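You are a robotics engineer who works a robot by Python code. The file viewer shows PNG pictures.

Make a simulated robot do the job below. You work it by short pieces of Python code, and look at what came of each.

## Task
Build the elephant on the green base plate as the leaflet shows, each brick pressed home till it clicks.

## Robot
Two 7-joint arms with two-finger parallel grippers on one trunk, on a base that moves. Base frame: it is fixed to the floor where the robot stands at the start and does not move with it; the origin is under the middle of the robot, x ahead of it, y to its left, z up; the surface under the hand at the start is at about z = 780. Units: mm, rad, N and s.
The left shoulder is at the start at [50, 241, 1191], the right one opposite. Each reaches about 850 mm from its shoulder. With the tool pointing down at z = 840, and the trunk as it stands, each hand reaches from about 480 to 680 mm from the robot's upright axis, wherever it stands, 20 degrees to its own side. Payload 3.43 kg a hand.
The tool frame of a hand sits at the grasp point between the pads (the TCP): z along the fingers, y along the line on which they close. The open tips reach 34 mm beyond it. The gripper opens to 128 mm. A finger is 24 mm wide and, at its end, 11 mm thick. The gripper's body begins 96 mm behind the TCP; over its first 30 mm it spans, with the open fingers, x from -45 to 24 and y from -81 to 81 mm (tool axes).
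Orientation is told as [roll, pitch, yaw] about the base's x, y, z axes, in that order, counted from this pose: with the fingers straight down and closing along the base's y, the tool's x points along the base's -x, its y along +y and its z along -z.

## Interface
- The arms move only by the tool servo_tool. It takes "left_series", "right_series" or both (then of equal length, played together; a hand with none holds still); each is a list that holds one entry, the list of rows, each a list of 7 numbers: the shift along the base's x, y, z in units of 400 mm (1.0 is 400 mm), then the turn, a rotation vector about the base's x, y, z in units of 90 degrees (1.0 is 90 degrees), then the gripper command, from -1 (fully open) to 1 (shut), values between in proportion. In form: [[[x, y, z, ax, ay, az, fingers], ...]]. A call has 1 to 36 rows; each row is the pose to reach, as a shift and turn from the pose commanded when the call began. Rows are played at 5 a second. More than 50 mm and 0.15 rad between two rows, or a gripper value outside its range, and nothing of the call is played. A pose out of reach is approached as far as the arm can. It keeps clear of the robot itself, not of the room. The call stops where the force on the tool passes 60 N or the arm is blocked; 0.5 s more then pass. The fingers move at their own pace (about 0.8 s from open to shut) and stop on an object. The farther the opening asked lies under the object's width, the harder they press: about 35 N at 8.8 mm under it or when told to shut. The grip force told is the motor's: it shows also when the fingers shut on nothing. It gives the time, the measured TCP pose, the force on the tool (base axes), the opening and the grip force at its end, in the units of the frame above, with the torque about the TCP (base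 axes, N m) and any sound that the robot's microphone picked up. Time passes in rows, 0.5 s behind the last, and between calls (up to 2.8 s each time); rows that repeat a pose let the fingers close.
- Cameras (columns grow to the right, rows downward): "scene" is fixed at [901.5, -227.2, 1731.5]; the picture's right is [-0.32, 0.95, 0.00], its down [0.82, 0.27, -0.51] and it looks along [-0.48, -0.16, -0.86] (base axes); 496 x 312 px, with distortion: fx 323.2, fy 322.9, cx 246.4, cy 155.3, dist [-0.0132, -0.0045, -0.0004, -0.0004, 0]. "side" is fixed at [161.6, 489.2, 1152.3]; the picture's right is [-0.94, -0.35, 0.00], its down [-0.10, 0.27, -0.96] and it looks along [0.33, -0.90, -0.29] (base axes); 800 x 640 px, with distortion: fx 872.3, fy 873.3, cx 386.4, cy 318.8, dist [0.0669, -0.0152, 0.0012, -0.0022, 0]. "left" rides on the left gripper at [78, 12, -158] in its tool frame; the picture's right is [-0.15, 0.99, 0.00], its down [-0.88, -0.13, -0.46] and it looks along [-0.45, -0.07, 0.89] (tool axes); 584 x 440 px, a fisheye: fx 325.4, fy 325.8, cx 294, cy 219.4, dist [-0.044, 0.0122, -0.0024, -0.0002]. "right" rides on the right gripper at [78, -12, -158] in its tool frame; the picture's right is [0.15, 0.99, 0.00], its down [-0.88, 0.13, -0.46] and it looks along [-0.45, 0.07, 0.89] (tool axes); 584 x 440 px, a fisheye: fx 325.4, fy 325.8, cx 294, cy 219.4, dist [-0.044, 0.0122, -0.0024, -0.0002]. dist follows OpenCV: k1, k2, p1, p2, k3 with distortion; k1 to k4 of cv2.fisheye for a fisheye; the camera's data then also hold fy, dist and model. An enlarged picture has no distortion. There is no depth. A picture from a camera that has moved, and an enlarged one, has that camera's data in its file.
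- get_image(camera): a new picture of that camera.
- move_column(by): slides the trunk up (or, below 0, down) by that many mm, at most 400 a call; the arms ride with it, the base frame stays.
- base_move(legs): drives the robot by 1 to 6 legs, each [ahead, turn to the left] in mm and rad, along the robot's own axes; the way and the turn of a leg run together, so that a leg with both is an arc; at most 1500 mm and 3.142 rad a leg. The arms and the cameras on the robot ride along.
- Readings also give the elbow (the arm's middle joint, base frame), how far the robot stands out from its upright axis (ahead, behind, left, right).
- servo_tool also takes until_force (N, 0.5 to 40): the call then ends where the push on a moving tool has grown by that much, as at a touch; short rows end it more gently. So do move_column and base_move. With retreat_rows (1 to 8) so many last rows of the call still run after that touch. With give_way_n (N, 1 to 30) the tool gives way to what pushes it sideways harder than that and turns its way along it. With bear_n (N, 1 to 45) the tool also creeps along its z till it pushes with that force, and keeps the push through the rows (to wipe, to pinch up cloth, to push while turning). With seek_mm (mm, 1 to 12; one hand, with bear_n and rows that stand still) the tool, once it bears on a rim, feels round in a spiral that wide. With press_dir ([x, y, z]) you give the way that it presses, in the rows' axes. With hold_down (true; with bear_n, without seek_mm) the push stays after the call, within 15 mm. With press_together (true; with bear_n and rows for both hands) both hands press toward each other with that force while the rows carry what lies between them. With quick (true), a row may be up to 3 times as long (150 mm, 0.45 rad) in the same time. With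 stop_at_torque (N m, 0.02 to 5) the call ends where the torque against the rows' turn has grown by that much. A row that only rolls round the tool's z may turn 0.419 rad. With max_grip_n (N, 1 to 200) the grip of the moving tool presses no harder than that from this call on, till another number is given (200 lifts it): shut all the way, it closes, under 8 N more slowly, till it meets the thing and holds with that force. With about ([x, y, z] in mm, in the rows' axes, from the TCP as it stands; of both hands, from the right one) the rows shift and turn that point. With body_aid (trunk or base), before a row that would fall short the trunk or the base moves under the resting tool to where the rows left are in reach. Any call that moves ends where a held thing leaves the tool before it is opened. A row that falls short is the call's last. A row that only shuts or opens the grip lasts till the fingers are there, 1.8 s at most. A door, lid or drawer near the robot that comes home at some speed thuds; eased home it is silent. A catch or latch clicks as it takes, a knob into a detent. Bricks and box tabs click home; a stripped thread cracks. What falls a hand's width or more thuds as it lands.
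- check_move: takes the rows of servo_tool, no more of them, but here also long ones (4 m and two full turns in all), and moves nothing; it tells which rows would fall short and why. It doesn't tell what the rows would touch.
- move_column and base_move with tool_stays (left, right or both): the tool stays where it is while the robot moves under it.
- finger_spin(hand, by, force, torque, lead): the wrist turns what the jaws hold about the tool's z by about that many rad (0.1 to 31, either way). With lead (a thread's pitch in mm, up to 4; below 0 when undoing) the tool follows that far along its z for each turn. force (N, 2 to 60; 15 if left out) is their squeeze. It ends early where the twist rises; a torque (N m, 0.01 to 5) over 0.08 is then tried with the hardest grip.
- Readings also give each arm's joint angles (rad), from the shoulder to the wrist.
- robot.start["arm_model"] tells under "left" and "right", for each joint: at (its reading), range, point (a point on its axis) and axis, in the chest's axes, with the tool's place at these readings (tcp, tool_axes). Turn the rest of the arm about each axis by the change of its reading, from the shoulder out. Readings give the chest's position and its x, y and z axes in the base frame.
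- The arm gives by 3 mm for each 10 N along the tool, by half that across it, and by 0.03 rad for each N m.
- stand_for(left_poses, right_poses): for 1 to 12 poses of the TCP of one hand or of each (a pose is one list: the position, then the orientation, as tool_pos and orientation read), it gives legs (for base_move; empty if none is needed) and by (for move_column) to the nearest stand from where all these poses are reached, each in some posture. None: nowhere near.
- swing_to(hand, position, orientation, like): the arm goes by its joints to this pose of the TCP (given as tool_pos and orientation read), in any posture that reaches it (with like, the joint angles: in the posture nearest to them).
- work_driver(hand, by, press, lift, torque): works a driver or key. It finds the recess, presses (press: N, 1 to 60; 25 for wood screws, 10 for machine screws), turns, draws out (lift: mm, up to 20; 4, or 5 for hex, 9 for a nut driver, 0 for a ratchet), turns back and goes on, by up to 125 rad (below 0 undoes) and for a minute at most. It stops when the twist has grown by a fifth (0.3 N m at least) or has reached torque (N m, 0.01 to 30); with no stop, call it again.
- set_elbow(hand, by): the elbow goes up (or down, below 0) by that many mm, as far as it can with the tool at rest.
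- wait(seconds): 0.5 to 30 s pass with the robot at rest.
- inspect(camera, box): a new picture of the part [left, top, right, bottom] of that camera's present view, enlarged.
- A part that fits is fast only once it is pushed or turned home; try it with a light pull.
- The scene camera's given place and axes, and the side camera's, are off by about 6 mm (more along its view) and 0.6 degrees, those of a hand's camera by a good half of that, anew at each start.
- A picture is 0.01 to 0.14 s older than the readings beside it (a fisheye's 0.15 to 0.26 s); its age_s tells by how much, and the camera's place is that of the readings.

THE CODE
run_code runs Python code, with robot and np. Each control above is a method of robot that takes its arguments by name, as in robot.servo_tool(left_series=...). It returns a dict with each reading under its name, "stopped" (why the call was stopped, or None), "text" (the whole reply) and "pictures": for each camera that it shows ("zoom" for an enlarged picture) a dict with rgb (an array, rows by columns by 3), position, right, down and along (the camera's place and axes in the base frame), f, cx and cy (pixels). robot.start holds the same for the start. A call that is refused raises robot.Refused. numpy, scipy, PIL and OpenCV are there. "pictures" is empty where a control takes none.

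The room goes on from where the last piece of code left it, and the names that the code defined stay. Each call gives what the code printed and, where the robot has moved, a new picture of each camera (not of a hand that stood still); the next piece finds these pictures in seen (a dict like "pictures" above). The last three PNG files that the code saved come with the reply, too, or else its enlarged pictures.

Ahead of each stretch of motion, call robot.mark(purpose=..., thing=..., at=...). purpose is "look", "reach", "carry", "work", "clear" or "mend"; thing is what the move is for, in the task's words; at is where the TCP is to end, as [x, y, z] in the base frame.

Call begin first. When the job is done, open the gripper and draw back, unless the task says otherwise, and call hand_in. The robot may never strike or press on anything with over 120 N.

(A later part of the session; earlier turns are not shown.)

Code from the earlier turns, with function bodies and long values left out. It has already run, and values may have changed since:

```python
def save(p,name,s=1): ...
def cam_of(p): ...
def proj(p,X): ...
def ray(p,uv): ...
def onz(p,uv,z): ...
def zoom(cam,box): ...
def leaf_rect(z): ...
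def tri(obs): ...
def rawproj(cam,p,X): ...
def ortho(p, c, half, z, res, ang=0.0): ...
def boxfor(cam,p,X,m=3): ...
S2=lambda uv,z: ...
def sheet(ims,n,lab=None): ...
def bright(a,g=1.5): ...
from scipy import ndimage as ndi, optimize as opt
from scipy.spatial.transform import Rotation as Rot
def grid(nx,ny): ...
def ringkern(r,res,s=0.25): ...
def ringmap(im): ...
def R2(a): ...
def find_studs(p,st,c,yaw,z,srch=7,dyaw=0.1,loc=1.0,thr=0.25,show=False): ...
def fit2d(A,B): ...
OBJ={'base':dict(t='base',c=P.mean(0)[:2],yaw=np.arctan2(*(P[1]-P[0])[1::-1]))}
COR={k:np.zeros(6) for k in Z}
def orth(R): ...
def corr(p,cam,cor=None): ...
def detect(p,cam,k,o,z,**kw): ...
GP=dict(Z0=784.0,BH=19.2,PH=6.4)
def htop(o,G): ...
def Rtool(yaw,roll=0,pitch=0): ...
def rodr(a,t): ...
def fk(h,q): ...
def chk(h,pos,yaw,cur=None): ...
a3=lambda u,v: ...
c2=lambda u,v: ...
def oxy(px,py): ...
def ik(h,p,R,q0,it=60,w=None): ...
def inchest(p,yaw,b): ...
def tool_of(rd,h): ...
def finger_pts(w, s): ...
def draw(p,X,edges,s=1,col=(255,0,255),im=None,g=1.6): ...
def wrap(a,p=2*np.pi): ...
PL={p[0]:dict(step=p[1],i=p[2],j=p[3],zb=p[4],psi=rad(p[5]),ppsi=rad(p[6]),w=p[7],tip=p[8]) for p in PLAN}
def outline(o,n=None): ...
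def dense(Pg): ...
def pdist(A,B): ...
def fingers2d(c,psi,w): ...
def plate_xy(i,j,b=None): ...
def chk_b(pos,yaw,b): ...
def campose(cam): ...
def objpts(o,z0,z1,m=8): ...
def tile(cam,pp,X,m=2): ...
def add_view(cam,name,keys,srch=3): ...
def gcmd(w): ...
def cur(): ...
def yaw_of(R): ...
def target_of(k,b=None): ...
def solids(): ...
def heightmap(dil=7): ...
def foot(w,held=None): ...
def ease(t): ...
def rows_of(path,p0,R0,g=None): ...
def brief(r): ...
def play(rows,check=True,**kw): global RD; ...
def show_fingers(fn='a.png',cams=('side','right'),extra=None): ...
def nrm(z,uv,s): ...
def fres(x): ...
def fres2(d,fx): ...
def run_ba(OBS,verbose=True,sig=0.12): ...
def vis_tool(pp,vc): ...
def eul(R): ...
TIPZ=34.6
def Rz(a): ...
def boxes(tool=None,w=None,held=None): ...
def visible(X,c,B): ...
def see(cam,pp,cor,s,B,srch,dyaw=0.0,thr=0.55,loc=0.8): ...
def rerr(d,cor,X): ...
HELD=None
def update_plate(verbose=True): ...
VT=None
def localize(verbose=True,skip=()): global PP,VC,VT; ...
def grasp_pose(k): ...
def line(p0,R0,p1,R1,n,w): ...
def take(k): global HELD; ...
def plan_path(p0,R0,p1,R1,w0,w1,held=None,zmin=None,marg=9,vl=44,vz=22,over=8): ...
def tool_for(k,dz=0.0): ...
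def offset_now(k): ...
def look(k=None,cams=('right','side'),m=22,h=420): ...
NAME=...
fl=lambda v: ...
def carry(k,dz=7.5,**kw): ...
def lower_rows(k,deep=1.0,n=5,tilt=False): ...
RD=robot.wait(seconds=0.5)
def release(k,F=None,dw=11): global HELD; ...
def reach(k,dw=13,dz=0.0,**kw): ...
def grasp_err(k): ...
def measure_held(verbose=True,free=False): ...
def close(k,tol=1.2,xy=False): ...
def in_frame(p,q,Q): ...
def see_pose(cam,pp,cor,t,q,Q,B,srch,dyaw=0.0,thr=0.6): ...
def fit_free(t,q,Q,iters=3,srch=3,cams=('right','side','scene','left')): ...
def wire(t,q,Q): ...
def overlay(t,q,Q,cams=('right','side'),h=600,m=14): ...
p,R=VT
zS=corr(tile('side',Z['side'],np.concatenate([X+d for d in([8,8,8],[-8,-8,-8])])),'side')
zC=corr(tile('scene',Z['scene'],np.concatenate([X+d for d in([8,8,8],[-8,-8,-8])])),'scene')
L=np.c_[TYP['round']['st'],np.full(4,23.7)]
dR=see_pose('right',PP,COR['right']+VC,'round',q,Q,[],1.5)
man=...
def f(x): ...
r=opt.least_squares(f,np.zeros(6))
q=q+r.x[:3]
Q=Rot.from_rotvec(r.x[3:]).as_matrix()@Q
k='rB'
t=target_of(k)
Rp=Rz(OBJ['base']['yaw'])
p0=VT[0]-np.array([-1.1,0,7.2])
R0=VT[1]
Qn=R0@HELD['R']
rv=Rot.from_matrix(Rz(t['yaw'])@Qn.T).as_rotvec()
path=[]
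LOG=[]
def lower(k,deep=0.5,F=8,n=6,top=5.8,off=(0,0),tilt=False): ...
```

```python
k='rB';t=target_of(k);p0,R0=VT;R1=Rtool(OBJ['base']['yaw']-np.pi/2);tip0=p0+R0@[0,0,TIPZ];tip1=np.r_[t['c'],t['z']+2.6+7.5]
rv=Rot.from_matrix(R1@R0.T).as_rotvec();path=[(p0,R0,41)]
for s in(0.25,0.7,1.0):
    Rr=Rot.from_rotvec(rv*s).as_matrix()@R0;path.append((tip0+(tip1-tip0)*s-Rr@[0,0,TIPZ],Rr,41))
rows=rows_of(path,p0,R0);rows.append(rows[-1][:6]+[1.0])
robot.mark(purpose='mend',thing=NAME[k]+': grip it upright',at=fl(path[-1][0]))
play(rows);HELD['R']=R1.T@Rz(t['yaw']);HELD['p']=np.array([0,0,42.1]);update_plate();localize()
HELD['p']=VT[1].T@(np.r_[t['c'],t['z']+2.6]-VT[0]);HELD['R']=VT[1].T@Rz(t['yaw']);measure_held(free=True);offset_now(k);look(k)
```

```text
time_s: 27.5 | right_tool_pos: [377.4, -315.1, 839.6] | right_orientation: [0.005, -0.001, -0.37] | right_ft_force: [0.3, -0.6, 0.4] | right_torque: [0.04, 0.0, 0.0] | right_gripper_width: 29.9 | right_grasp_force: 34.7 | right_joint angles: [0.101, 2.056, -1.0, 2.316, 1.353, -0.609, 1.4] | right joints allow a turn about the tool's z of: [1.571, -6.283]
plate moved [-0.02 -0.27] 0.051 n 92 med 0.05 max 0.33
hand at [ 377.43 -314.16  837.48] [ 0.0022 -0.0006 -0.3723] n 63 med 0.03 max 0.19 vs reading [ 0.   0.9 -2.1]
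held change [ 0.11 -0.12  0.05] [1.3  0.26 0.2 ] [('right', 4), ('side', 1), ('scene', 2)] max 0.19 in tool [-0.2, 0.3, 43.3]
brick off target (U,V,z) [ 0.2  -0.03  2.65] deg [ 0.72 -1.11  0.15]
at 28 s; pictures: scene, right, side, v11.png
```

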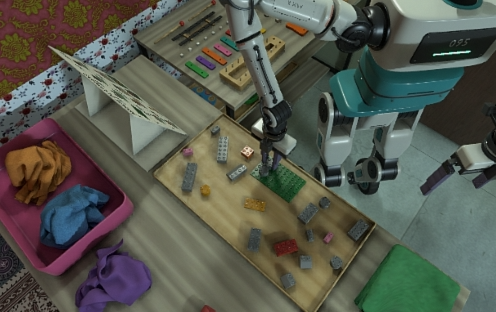

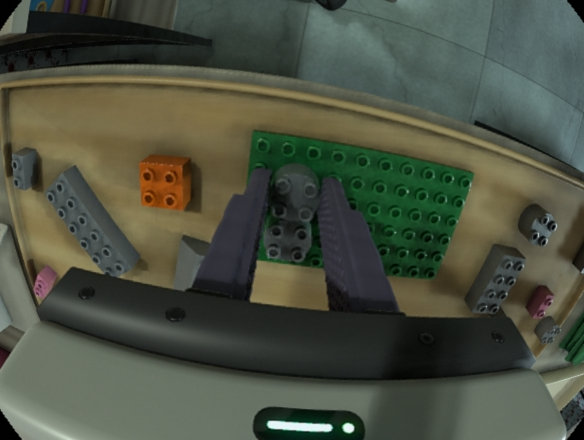

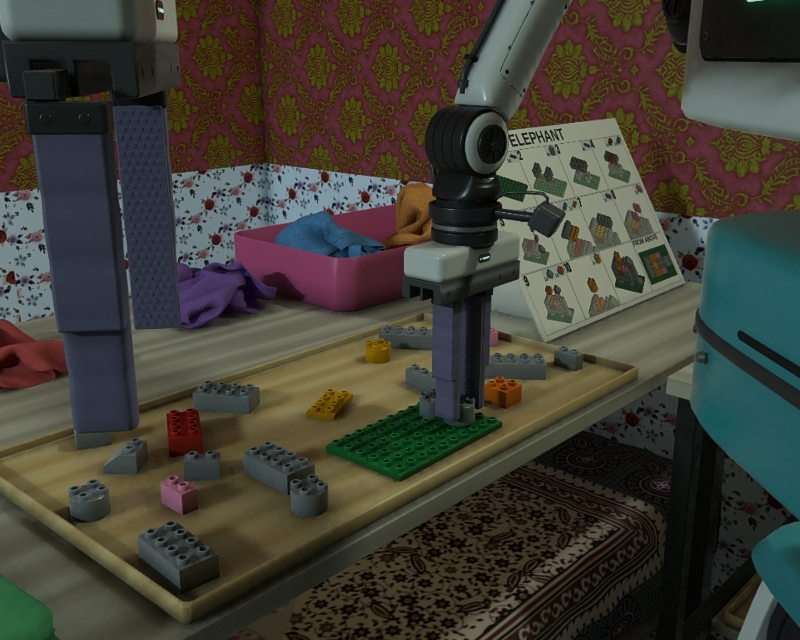

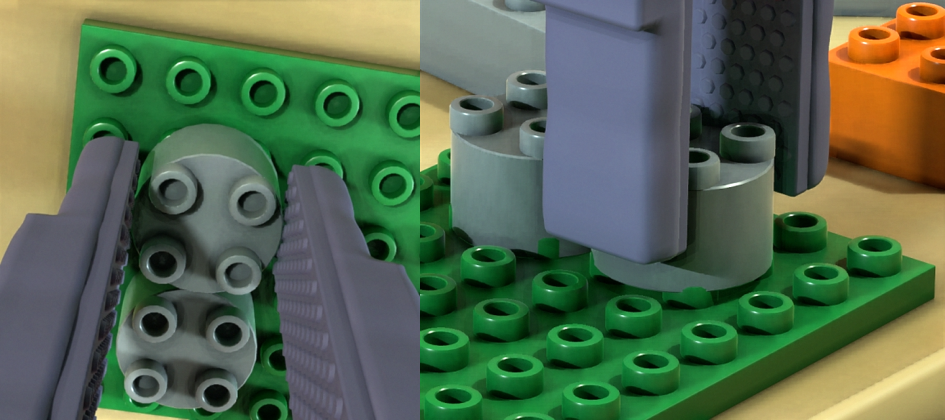

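```python
def press(k,F=25,n=4,**kw):
    robot.mark(purpose='work',thing=NAME[k]+': press home',at=fl(tool_for(k)[0]))
    play([[0,0,0,0,0,0,1.0]]*n,check=False,bear_n=F,**kw);update_plate();localize();measure_held();d,a=offset_now(k)
    return 'click' in RD['text']
print(press('rB'));look('rB')
```

```text
time_s: 28.5 | right_tool_pos: [377.6, -314.5, 834.9] | right_orientation: [0.0, -0.005, -0.374] | right_ft_force: [-2.5, -2.4, 24.9] | right_mean force: [-1.5, -0.97, 15.61] | right_torque: [0.06, 0.08, 0.01] | right_gripper_width: 29.8 | right_grasp_force: 34.9 | right_joint angles: [0.098, 2.04, -0.998, 2.307, 1.332, -0.614, 1.415] | right joints allow a turn about the tool's z of: [1.571, -6.283] | heard: click
plate moved [ 0.11 -0.17] -0.008 n 90 med 0.045 max 0.45
hand at [ 377.39 -313.98  834.74] [ 0.0009 -0.0034 -0.373 ] n 61 med 0.023 max 0.15 vs reading [-0.2  0.5 -0.2]
held change [-0.29  0.12  0.14] [-0.   -0.01 -0.19] [('right', 4), ('side', 1), ('scene', 3)] max 0.26 in tool [0.1, 0.3, 43.1]
brick off target (U,V,z) [0.42 0.43 0.04] deg [ 0.55 -1.05 -0.08]
True
at 29 s; pictures: scene, side, v12.png
```

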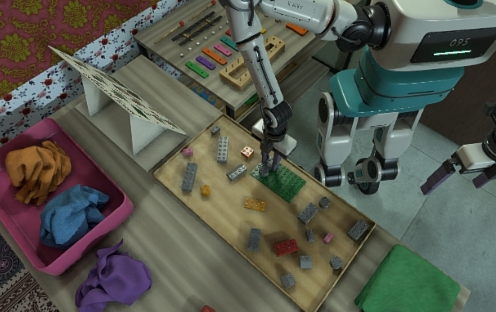

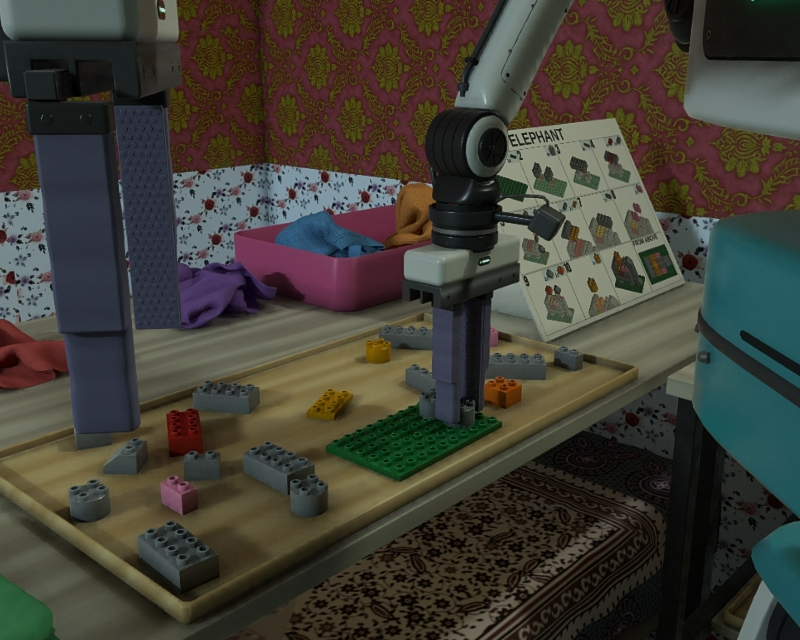

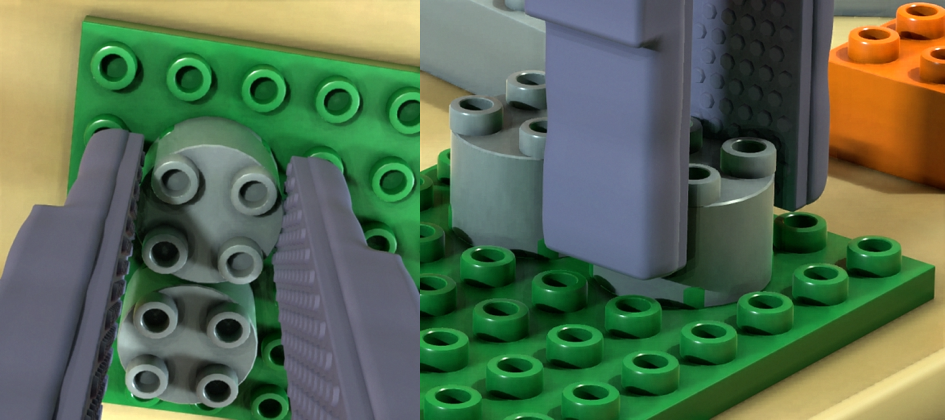

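```python
def carry(k,dz=7.5,off=(0,0),**kw):
    p0,R0=VT;p1,R1=tool_for(k,dz);p1=p1+np.r_[R2(OBJ['base']['yaw'])@off,0]
    kw.setdefault('marg',11);kw.setdefault('over',10)
    path=plan_path(p0,R0,p1,R1,PL[k]['w'],PL[k]['w'],HELD,**kw)
    robot.mark(purpose='carry',thing=NAME[k],at=fl(tool_for(k)[0]))
    print('rows',len(path),'top',round(max(q[0][2] for q in path)))
    play(rows_of(path,p0,R0,1.0));update_plate();localize();measure_held();return offset_now(k)
def brief(r):
    print('t',r['time_s'],'F',r['right_ft_force'],'M',r['right_torque'],'w',r['right_gripper_width'],'q',np.round(r['right_joint angles'],2),'|',' '.join(l for l in r['text'].split('\n') if not l.startswith(('left_','right_','chest','trunk','robot x','stands','time_s','right joints'))))
release('rB');reach('rD',over=14,marg=11);look(dict(OBJ['rD'],z=GP['Z0']))
```

```text
t 29.7 F [-0.1, -0.5, 0.0] M [0.02, -0.02, 0.03] w 42.9 q [ 0.1   2.04 -1.    2.31  1.34 -0.61  1.41] | 
plate moved [ 0.28 -0.04] -0.049 n 92 med 0.039 max 0.42
hand at [ 378.41 -314.6   833.83] [ 0.0039 -0.002  -0.3739] n 63 med 0.027 max 0.16 vs reading [ 0.2 -1.4 -1.4]
rows 22 top 874
t 34.7 F [0.6, 0.0, -0.9] M [-0.02, -0.01, -0.05] w 44.8 q [ 0.86  0.64 -0.77  1.31  0.95 -1.7  -0.26] | 
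hand at [619.17 -46.6  826.39] [-2.1000e-03  5.0000e-04  1.1181e+00] n 24 med 0.022 max 0.19 vs reading [-0.8  1.1 -0.9]
grasp error in tool axes [-0.28  1.98  0.88] deg [ 0.12  0.03 -0.24] tips over floor 6.62
at 35 s; pictures: scene, right, side, v13.png
```

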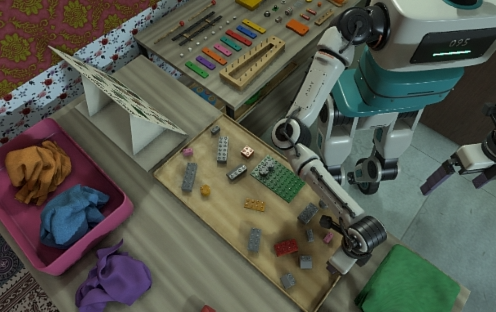

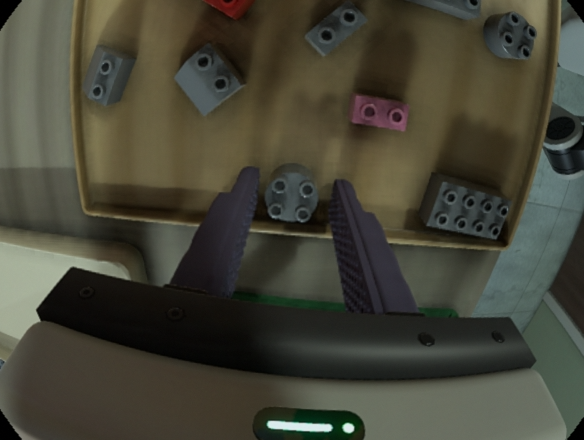

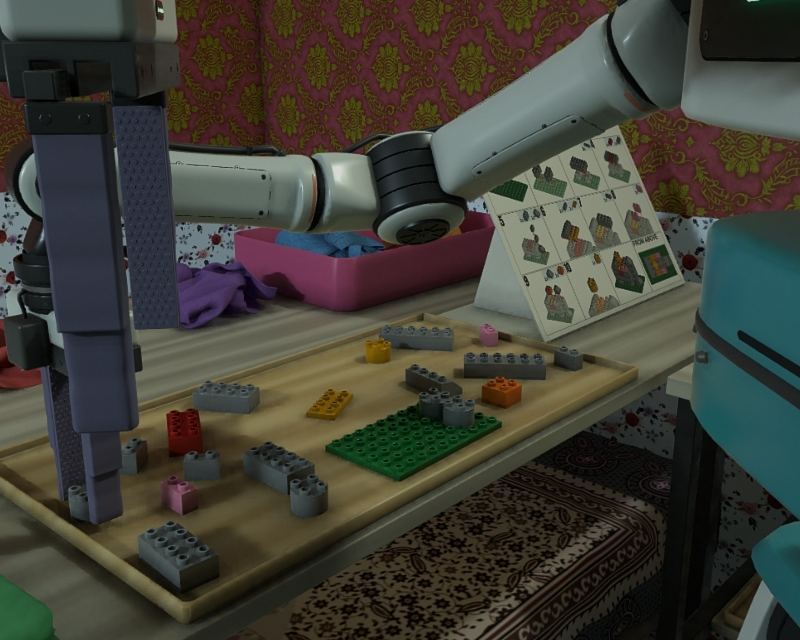

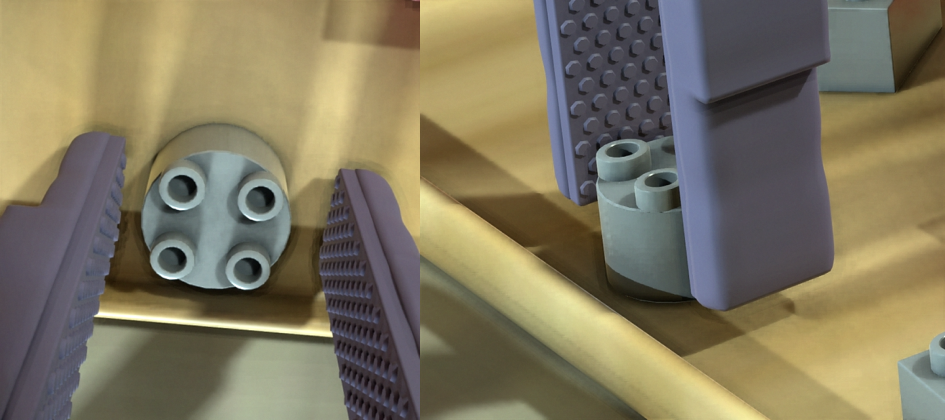

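```python
close('rD');carry('rD');look('rD')
```

```text
t 35.5 F [-0.8, 0.5, -0.9] M [0.03, 0.02, -0.01] w 30.0 q [ 0.86  0.64 -0.77  1.31  0.95 -1.7  -0.26] | 
hand at [619.44 -46.2  826.24] [-2.8000e-03 -6.0000e-04  1.1181e+00] n 20 med 0.03 max 0.25 vs reading [-0.5  1.4 -1. ]
held change [-1.67  0.76  0.1 ] [ 0.01 -0.01  0.08] [('right', 4), ('side', 1)] max 0.08 in tool [0.8, 0.0, 41.0]
rows 15 top 871
t 39.0 F [-0.8, 0.0, -0.5] M [0.0, 0.0, -0.01] w 29.9 q [ 0.12  1.81 -0.72  2.2   1.4  -0.95 -0.15] | 
plate moved [-0.03  0.13] -0.035 n 58 med 0.035 max 0.13
hand at [ 431.86 -265.58  840.31] [1.0000e-03 5.0000e-04 1.1886e+00] n 51 med 0.033 max 0.11 vs reading [-0.2  1.1  0.2]
held change [-0.1   0.07  0.03] [ 0.01 -0.01 -0.08] [('right', 4), ('side', 1)] max 0.08 in tool [0.8, 0.2, 40.9]
brick off target (U,V,z) [0.16 0.1  7.8 ] deg [ 0.22  0.03 -0.44]
at 39 s; pictures: scene, right, side, v14.png
```

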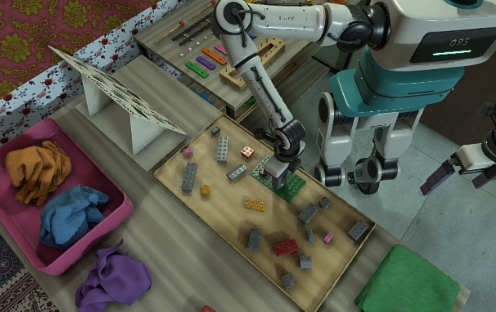

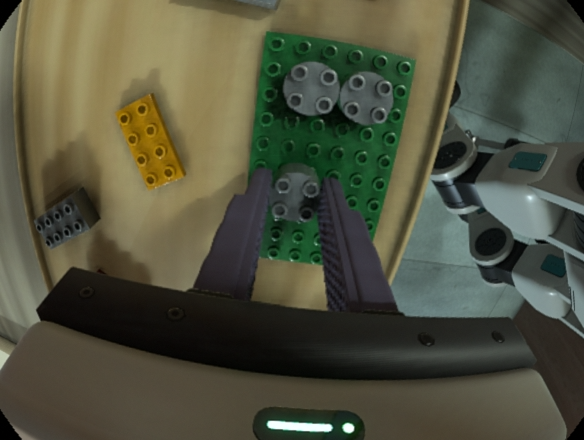

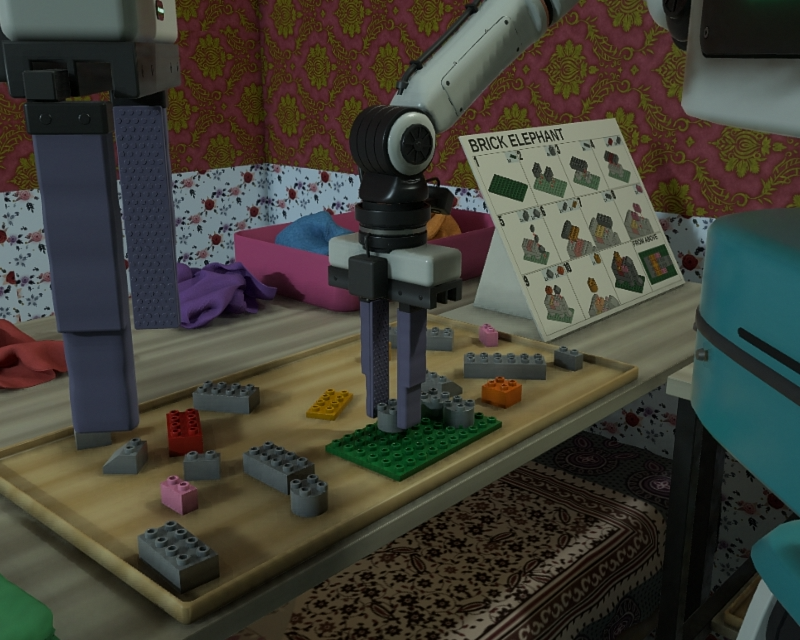

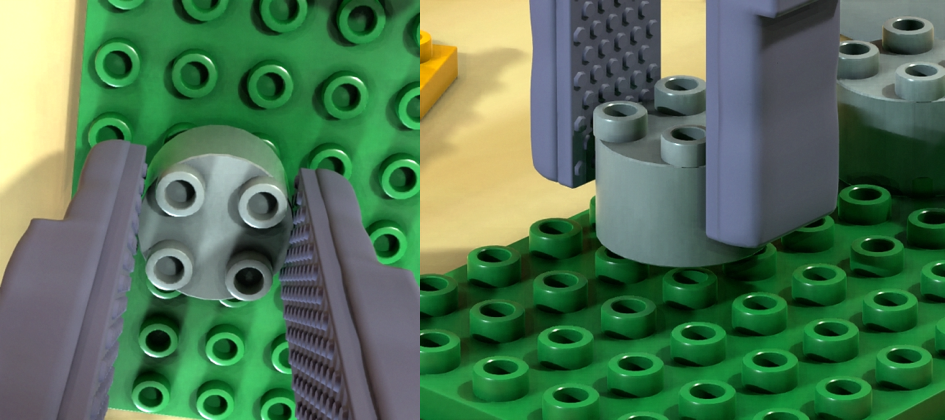

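```python
def lower(k,zend=1.6,top=6.0,off=(0,0),tilt=False,F=None):
    p0,R0=VT;Rb=R0@HELD['R'];t=target_of(k)
    rv=Rot.from_matrix(Rz(t['yaw'])@Rb.T).as_rotvec()
    if not tilt: rv[:2]=0
    R1=Rot.from_rotvec(rv).as_matrix()@R0;p1=np.r_[t['c']+R2(OBJ['base']['yaw'])@off,t['z']]-R1@HELD['p']
    h=p0[2]-p1[2];top=min(top,h);d=np.linalg.norm((p1-p0)[:2]);path=[]
    if d>1.5: path.append((np.r_[p0[:2]+(p1-p0)[:2]*0.65,p1[2]+top+(h-top)*0.65],Rot.from_rotvec(rv*0.65).as_matrix()@R0,0))
    path+=[(np.r_[p1[:2],p1[2]+z],R1,0) for z in([top+(h-top)*0.3] if d>0.6 else [])+list(np.linspace(top,zend,4))]
    play(rows_of(path,p0,R0,1.0),**({'until_force':F} if F else {}));update_plate();localize();measure_held()
    Rp=Rz(OBJ['base']['yaw']);e=Rp.T@(VT[0]-p1);LOG.append((k,Rp.T@(p1-p0),e));print('asked UV',(Rp.T@(p1-p0))[:2].round(2),'missed by',e[:2].round(2))
    return offset_now(k)
def seat(k,F=25,**kw):
    d,a=lower(k,**kw)
    if d[2]>3.9 or np.abs(d[:2]).max()>0.8: print('NOT ENTERED');return False
    ok=press(k,F);print('click',ok);return ok
seat('rD');look('rD')
```

```text
t 39.9 F [0.5, 0.7, 2.6] M [0.0, 0.02, 0.01] w 29.9 q [ 0.11  1.79 -0.72  2.19  1.39 -0.95 -0.16] | 
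plate moved [ 0.05 -0.07] 0.013 n 61 med 0.028 max 0.35
hand at [ 431.66 -265.64  836.88] [-1.000e-04  0.000e+00  1.198e+00] n 53 med 0.024 max 0.08 vs reading [-0.6  0.1 -0. ]
held change [ 0.21  0.26 -0.76] [0.01 0.   0.08] [('right', 4), ('side', 1)] max 0.14 in tool [0.5, 0.1, 41.7]
asked UV [-0.16 -0.09] missed by [0.02 0.25]
brick off target (U,V,z) [0.4  0.18 3.61] deg [ 0.16 -0.01  0.16]
t 41.0 F [-2.4, -2.7, 25.6] M [-0.02, 0.26, -0.04] w 29.9 q [ 0.1   1.78 -0.72  2.18  1.38 -0.95 -0.16] | heard: click
plate moved [0.01 0.05] -0.001 n 60 med 0.022 max 0.32
hand at [ 431.82 -265.56  832.52] [-0.0019  0.0021  1.1966] n 53 med 0.028 max 0.1 vs reading [-1.3  0.3 -1.4]
held change [-0.21 -0.23  0.71] [ 0.02 -0.01 -0.04] [('right', 4), ('side', 1)] max 0.08 in tool [0.8, 0.2, 41.0]
brick off target (U,V,z) [ 0.11  0.09 -0.04] deg [0.05 0.09 0.04]
click True
at 41 s; pictures: scene, right, side, v15.png
```

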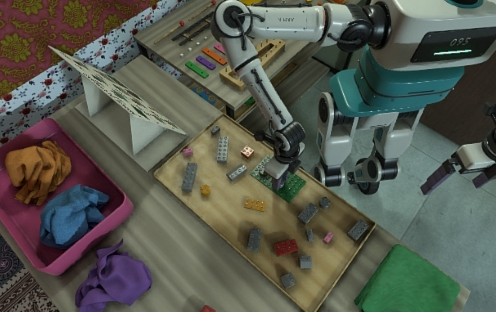

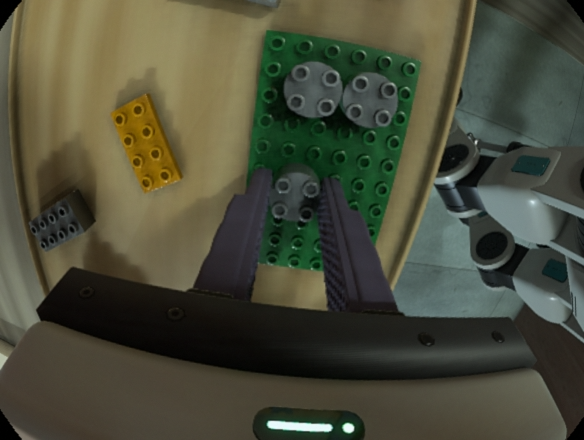

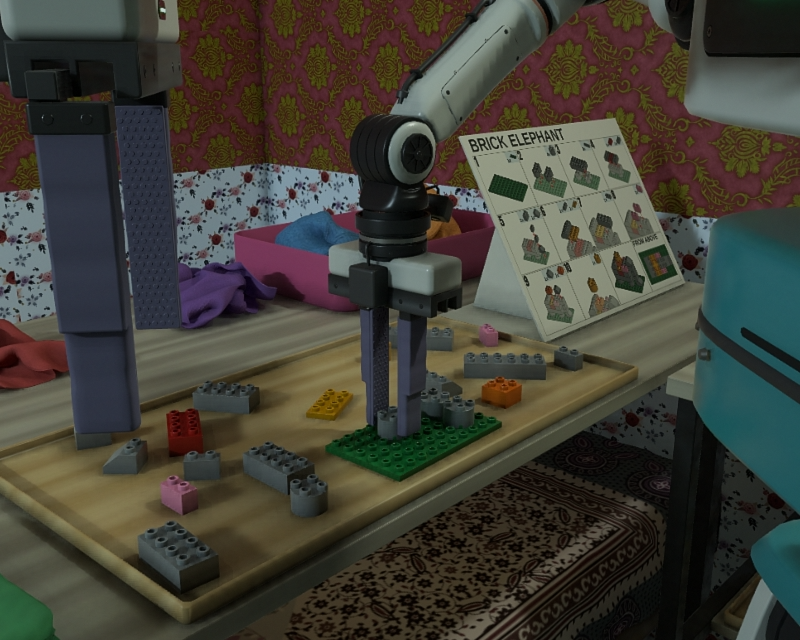

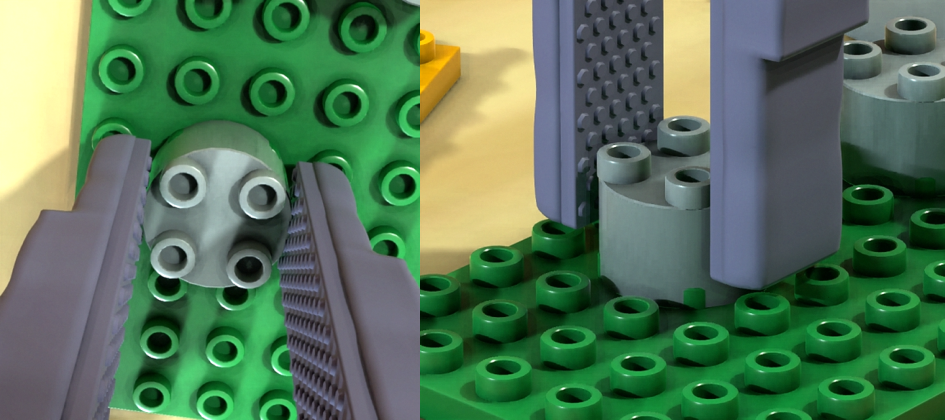

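```python
release('rD');reach('rC',over=14,marg=11);print(PP['age_s'],robot.get_image(camera='right')['text']);localize();look(dict(OBJ['rC'],z=GP['Z0']))
```

```text
t 42.1 F [0.4, 0.2, -0.7] M [-0.03, -0.02, 0.02] w 42.8 q [ 0.1   1.78 -0.73  2.19  1.37 -0.95 -0.14] | 
plate moved [-0.09  0.09] 0.015 n 56 med 0.027 max 0.17
hand at [ 430.51 -265.04  831.05] [-2.0000e-04  1.6000e-03  1.1966e+00] n 57 med 0.035 max 0.14 vs reading [ 0.5 -0.  -0.4]
rows 26 top 874
t 47.6 F [1.2, 0.2, 0.2] M [-0.01, 0.04, 0.01] w 44.7 q [ 0.35  0.99 -0.57  2.1   1.02 -1.72  1.83] | 
hand at [ 452.95 -115.63  829.26] [-0.0033 -0.0046 -0.6212] n 52 med 0.033 max 0.17 vs reading [-1.  -0.  -0.1]
grasp error in tool axes [-0.89 -0.2  -1.99] deg [ 0.19 -0.27 -0.46] tips over floor 9.49
0.222 taken
hand at [ 452.95 -115.63  829.26] [-0.0033 -0.0046 -0.6212] n 52 med 0.032 max 0.17 vs reading [-1.  -0.  -0.1]
at 48 s; pictures: scene, right, side, v16.png
```

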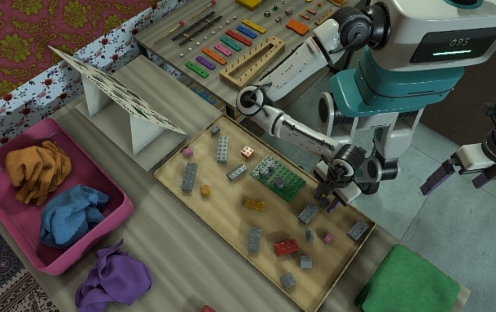

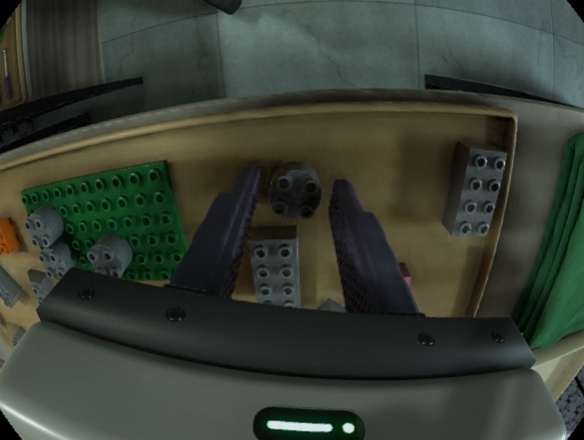

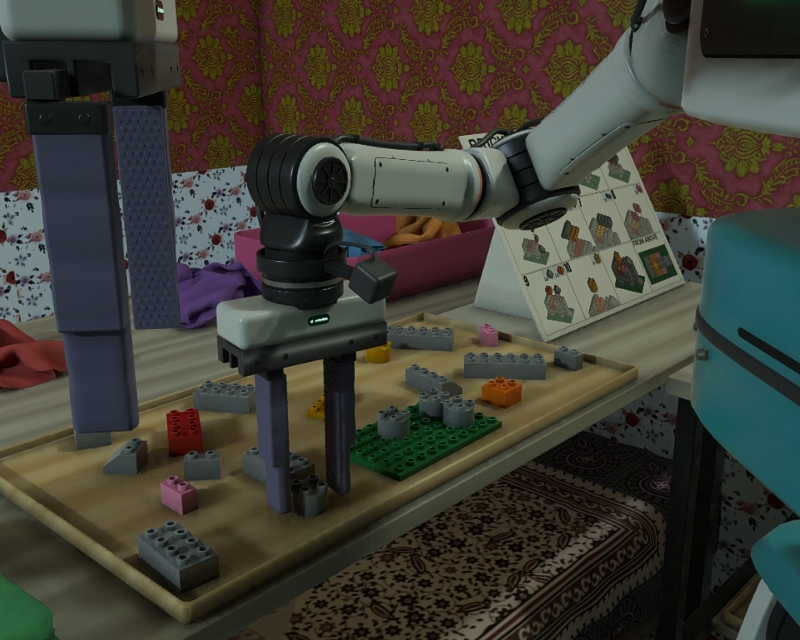

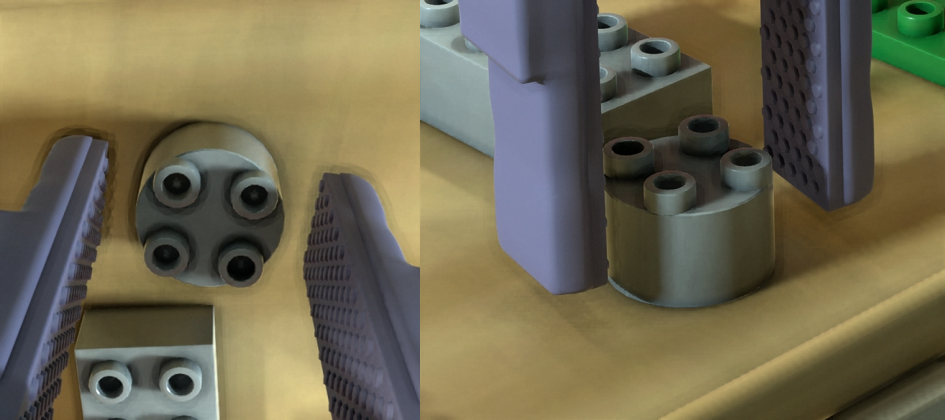

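```python
localize();grasp_err('rC');print(PP['age_s']);look(dict(OBJ['rC'],z=GP['Z0']),h=200)
```

```text
hand at [ 452.95 -115.63  829.26] [-0.0033 -0.0046 -0.6212] n 52 med 0.033 max 0.17 vs reading [-1.  -0.  -0.1]
grasp error in tool axes [-0.89 -0.2  -1.99] deg [ 0.19 -0.27 -0.46] tips over floor 9.49
0.222
at 48 s; pictures: v17.png
```

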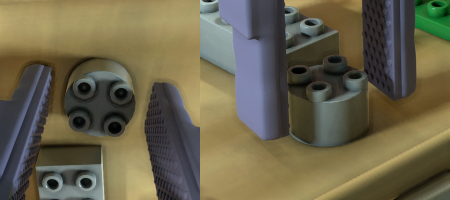

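```python
def taper(path):
    (pa,Ra,wa),(pb,Rb,wb)=path[-2],path[-1]
    up=np.array([0,0,1.]);dz=max(pa[2]-pb[2],0.6)
    return path[:-1]+[(pb+up*min(0.35*dz,0.7),Rb,wb),(pb+up*0.15,Rb,wb),(pb,Rb,wb)]
def carry(k,dz=7.5,off=(0,0),**kw):
    p0,R0=VT;p1,R1=tool_for(k,dz);p1=p1+np.r_[R2(OBJ['base']['yaw'])@off,0]
    kw.setdefault('marg',11);kw.setdefault('over',10)
    path=taper(plan_path(p0,R0,p1,R1,PL[k]['w'],PL[k]['w'],HELD,**kw))
    robot.mark(purpose='carry',thing=NAME[k],at=fl(tool_for(k)[0]))
    print('rows',len(path),'top',round(max(q[0][2] for q in path)))
    play(rows_of(path,p0,R0,1.0));update_plate();localize();measure_held();return offset_now(k)
close('rC',tol=9);carry('rC',off=(0,4));look('rC')
```

```text
t 48.8 F [-0.6, 0.4, -0.2] M [-0.02, 0.0, -0.01] w 30.1 q [ 0.35  0.99 -0.57  2.1   1.02 -1.72  1.84] | 
hand at [ 452.96 -115.63  827.31] [-0.0022 -0.0041 -0.6257] n 53 med 0.031 max 0.18 vs reading [-1.   0.1 -2. ]
held change [-0.12  0.    0.05] [ 0.   -0.01  0.16] [('right', 4), ('side', 2), ('scene', 2)] max 0.2 in tool [1.2, 0.2, 42.1]
rows 13 top 878
t 51.7 F [0.1, 0.2, 0.6] M [0.03, 0.02, 0.03] w 30.1 q [ 0.04  1.87 -0.71  2.32  1.31 -0.88  1.56] | 
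plate moved [-0.    0.04] -0.008 n 67 med 0.061 max 0.29
hand at [ 399.31 -253.43  839.98] [ 0.0035 -0.0036 -0.3802] n 55 med 0.032 max 0.2 vs reading [ 0.3  0.5 -1.4]
held change [ 0.03 -0.15 -0.03] [-0.01  0.    0.05] [('right', 4), ('side', 1), ('scene', 3)] max 0.49 in tool [1.1, 0.1, 42.1]
brick off target (U,V,z) [0.4  3.48 6.3 ] deg [ 0.02 -0.33 -0.1 ]
at 52 s; pictures: scene, right, side, v18.png
```

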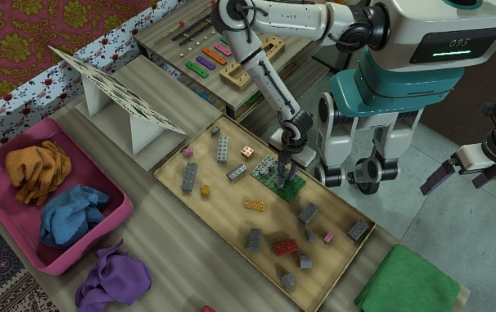

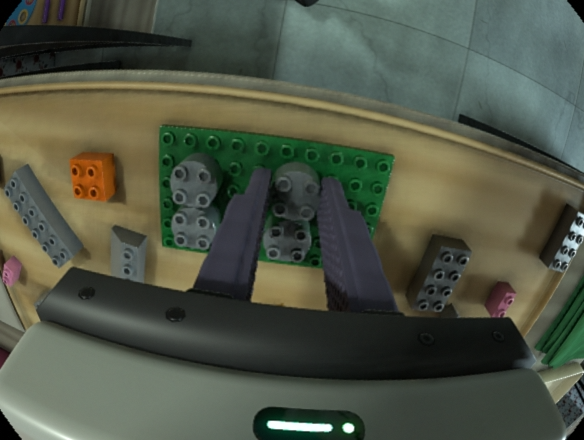

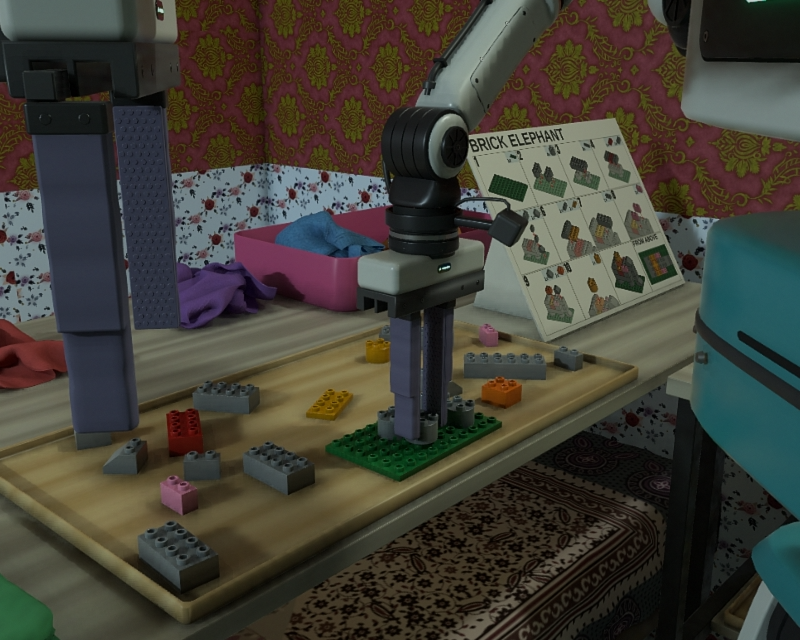

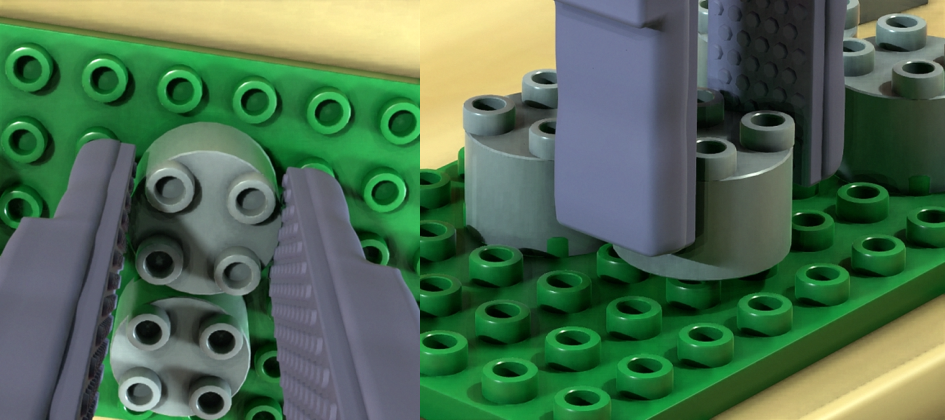

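```python
def seat(k,F=25,**kw):
    d,a=lower(k,**kw)
    if d[2]>4.15 or np.abs(d[:2]).max()>0.8: print('NOT ENTERED');return False
    ok=press(k,F);print('click',ok);return ok
seat('rC',zend=1.2);look('rC')
```

```text
t 53.1 F [0.4, -0.2, 2.5] M [0.0, 0.02, 0.0] w 30.1 q [ 0.03  1.86 -0.7   2.31  1.31 -0.88  1.56] | 
plate moved [ 0.75 -0.5 ] -0.197 n 66 med 0.056 max 0.31
hand at [ 403.15 -255.55  837.04] [ 0.0031 -0.0045 -0.3794] n 55 med 0.049 max 0.25 vs reading [-1.  -0.3 -1.1]
held change [-0.04  0.08  0.02] [-0.   -0.01 -0.12] [('right', 4), ('side', 1), ('scene', 3)] max 0.14 in tool [1.1, 0.2, 42.1]
asked UV [-0.38 -3.48] missed by [-0.15 -0.87]
brick off target (U,V,z) [0.02 0.09 3.37] deg [-0.05 -0.31  0.02]
t 54.1 F [-0.8, -1.8, 24.8] M [-0.03, 0.1, -0.05] w 30.1 q [ 0.02  1.84 -0.7   2.3   1.29 -0.88  1.56] | heard: click
plate moved [0.01 0.02] -0.012 n 65 med 0.059 max 0.31
hand at [ 403.17 -255.19  833.6 ] [ 0.0029 -0.0085 -0.3786] n 53 med 0.046 max 0.25 vs reading [ 0.2  0.7 -2.1]
held change [-0.08 -0.24  0.09] [-0. -0. -0.] [('right', 4), ('side', 1), ('scene', 3)] max 0.14 in tool [1.1, -0.1, 42.0]
brick off target (U,V,z) [0.08 0.02 0.02] deg [-0.28 -0.3   0.07]
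click True
at 54 s; pictures: scene, right, side, v19.png
```

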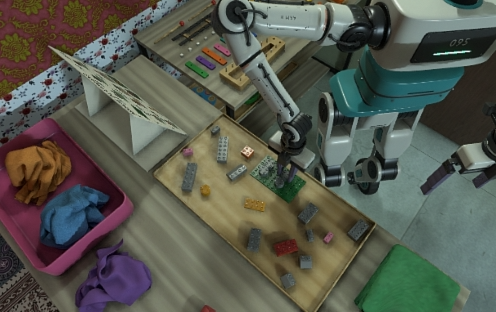

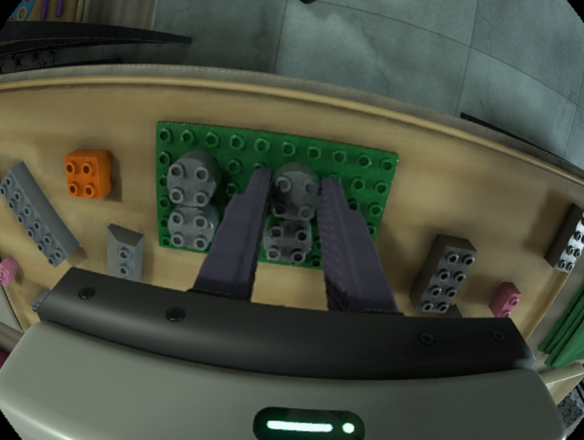

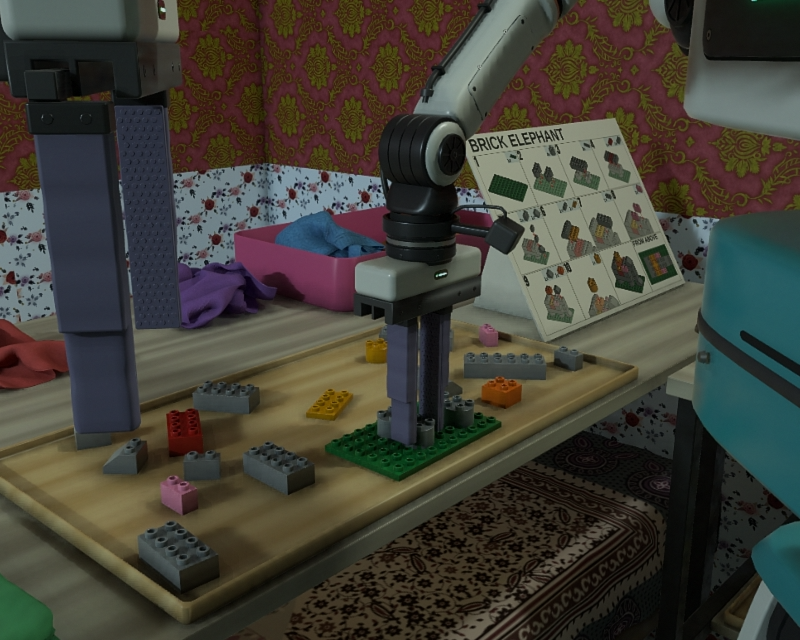

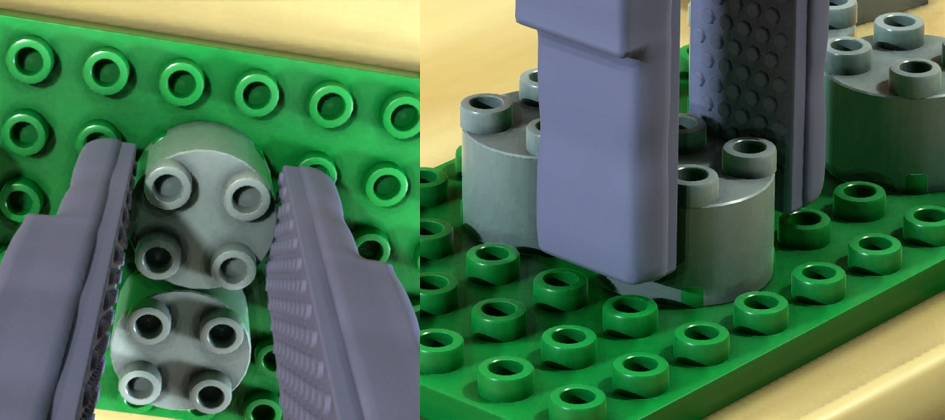

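```python
PL['g26b']['tip']=6.5
release('rC');reach('g26b',over=14,marg=11);look(dict(OBJ['g26b'],z=GP['Z0']),m=12)
```

```text
t 55.2 F [0.0, 0.7, -0.3] M [-0.02, -0.02, 0.01] w 43.0 q [ 0.02  1.83 -0.7   2.3   1.29 -0.9   1.56] | 
plate moved [-0.02  0.  ] -0.003 n 65 med 0.061 max 0.3
hand at [ 402.51 -255.46  831.66] [-0.0036 -0.0044 -0.3793] n 54 med 0.046 max 0.24 vs reading [-0.2 -0.6 -0. ]
rows 18 top 874
t 59.1 F [0.2, -1.6, 0.5] M [0.02, 0.0, 0.02] w 44.8 q [ 0.46  1.8  -1.28  1.26  2.12 -0.92 -0.43] | 
hand at [ 501.09 -548.42  828.59] [0.0075 0.0068 0.1933] n 48 med 0.02 max 0.18 vs reading [0.5 1.5 1.4]
grasp error in tool axes [-0.57  0.03 -2.32] deg [-0.43  0.39  0.07] tips over floor 8.82
at 59 s; pictures: scene, right, side, v20.png
```

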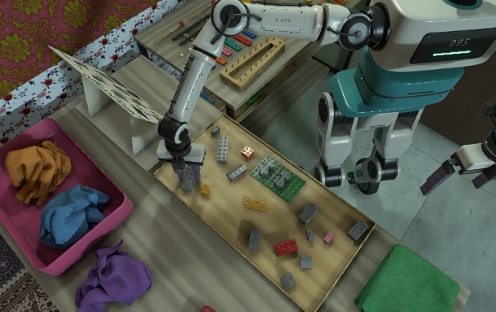

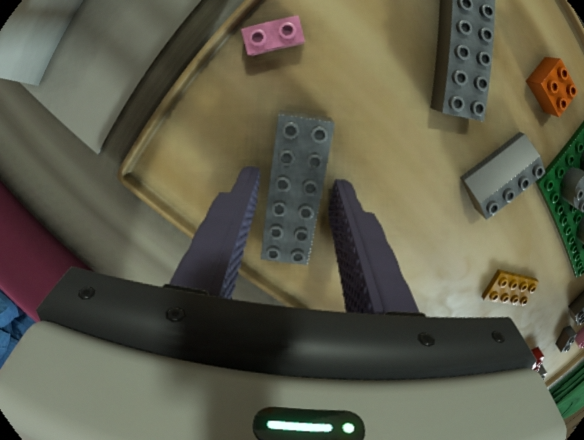

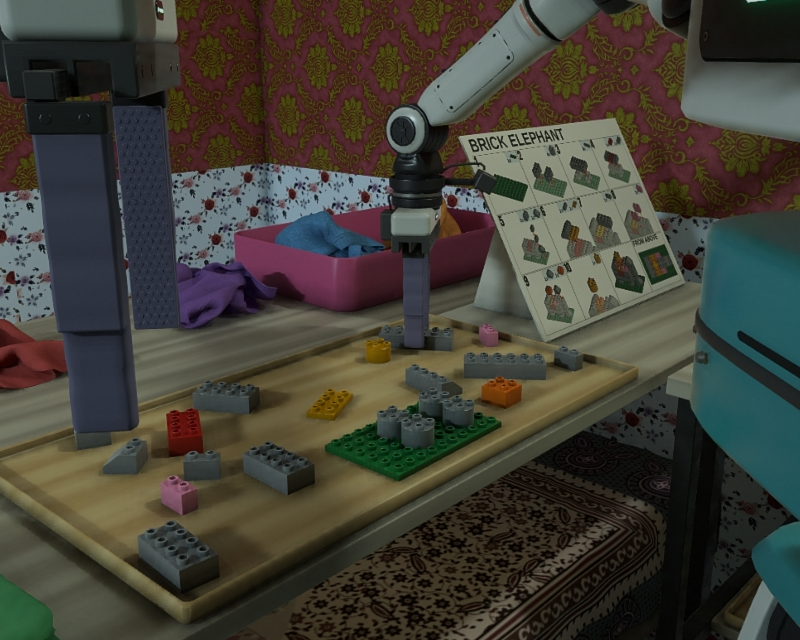

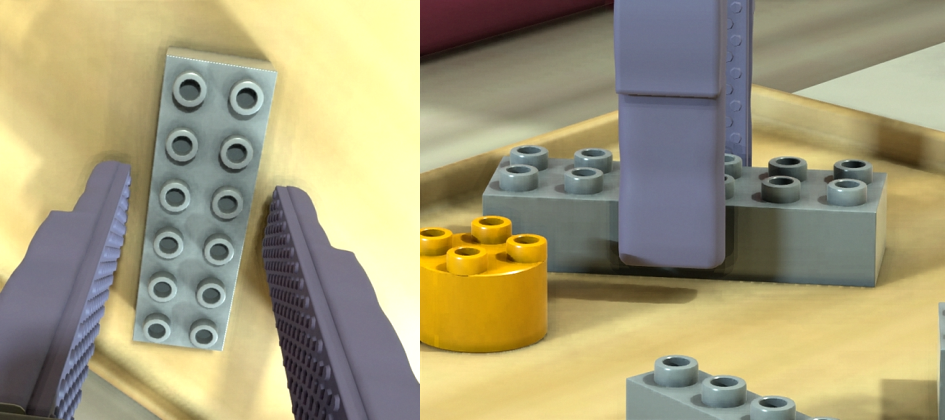

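```python
close('g26b',tol=9);carry('g26b',dz=8.5);look('g26b',m=10)
```

```text
t 60.3 F [0.3, -0.5, -0.6] M [-0.02, -0.03, 0.01] w 30.4 q [ 0.46  1.8  -1.28  1.26  2.12 -0.92 -0.43] | 
hand at [ 500.66 -548.66  826.62] [0.0058 0.0054 0.193 ] n 36 med 0.02 max 0.12 vs reading [ 0.3  1.1 -0.3]
held change [ 0.01  0.1  -0.  ] [ 0.01  0.   -0.1 ] [('right', 12), ('side', 8), ('scene', 7)] max 0.2 in tool [-0.2, -0.0, 41.5]
rows 17 top 878
t 63.8 F [0.1, -0.1, -0.9] M [0.0, -0.01, -0.02] w 30.4 q [ 0.34  1.94 -0.95  2.23  1.51 -0.9  -0.28] | 
plate moved [0.01 0.02] 0.056 n 60 med 0.04 max 0.21
hand at [ 419.9  -294.76  861.69] [0.0063 0.0021 1.1888] n 41 med 0.029 max 0.19 vs reading [-0.6  0.2 -1.1]
held change [0.07 0.03 0.05] [ 0.11 -0.04 -0.09] [('right', 12), ('side', 5), ('scene', 4)] max 0.21 in tool [-0.2, -0.1, 41.4]
brick off target (U,V,z) [1.66 1.16 9.51] deg [ 0.04 -0.31 -0.17]
at 64 s; pictures: scene, right, side, v21.png
```

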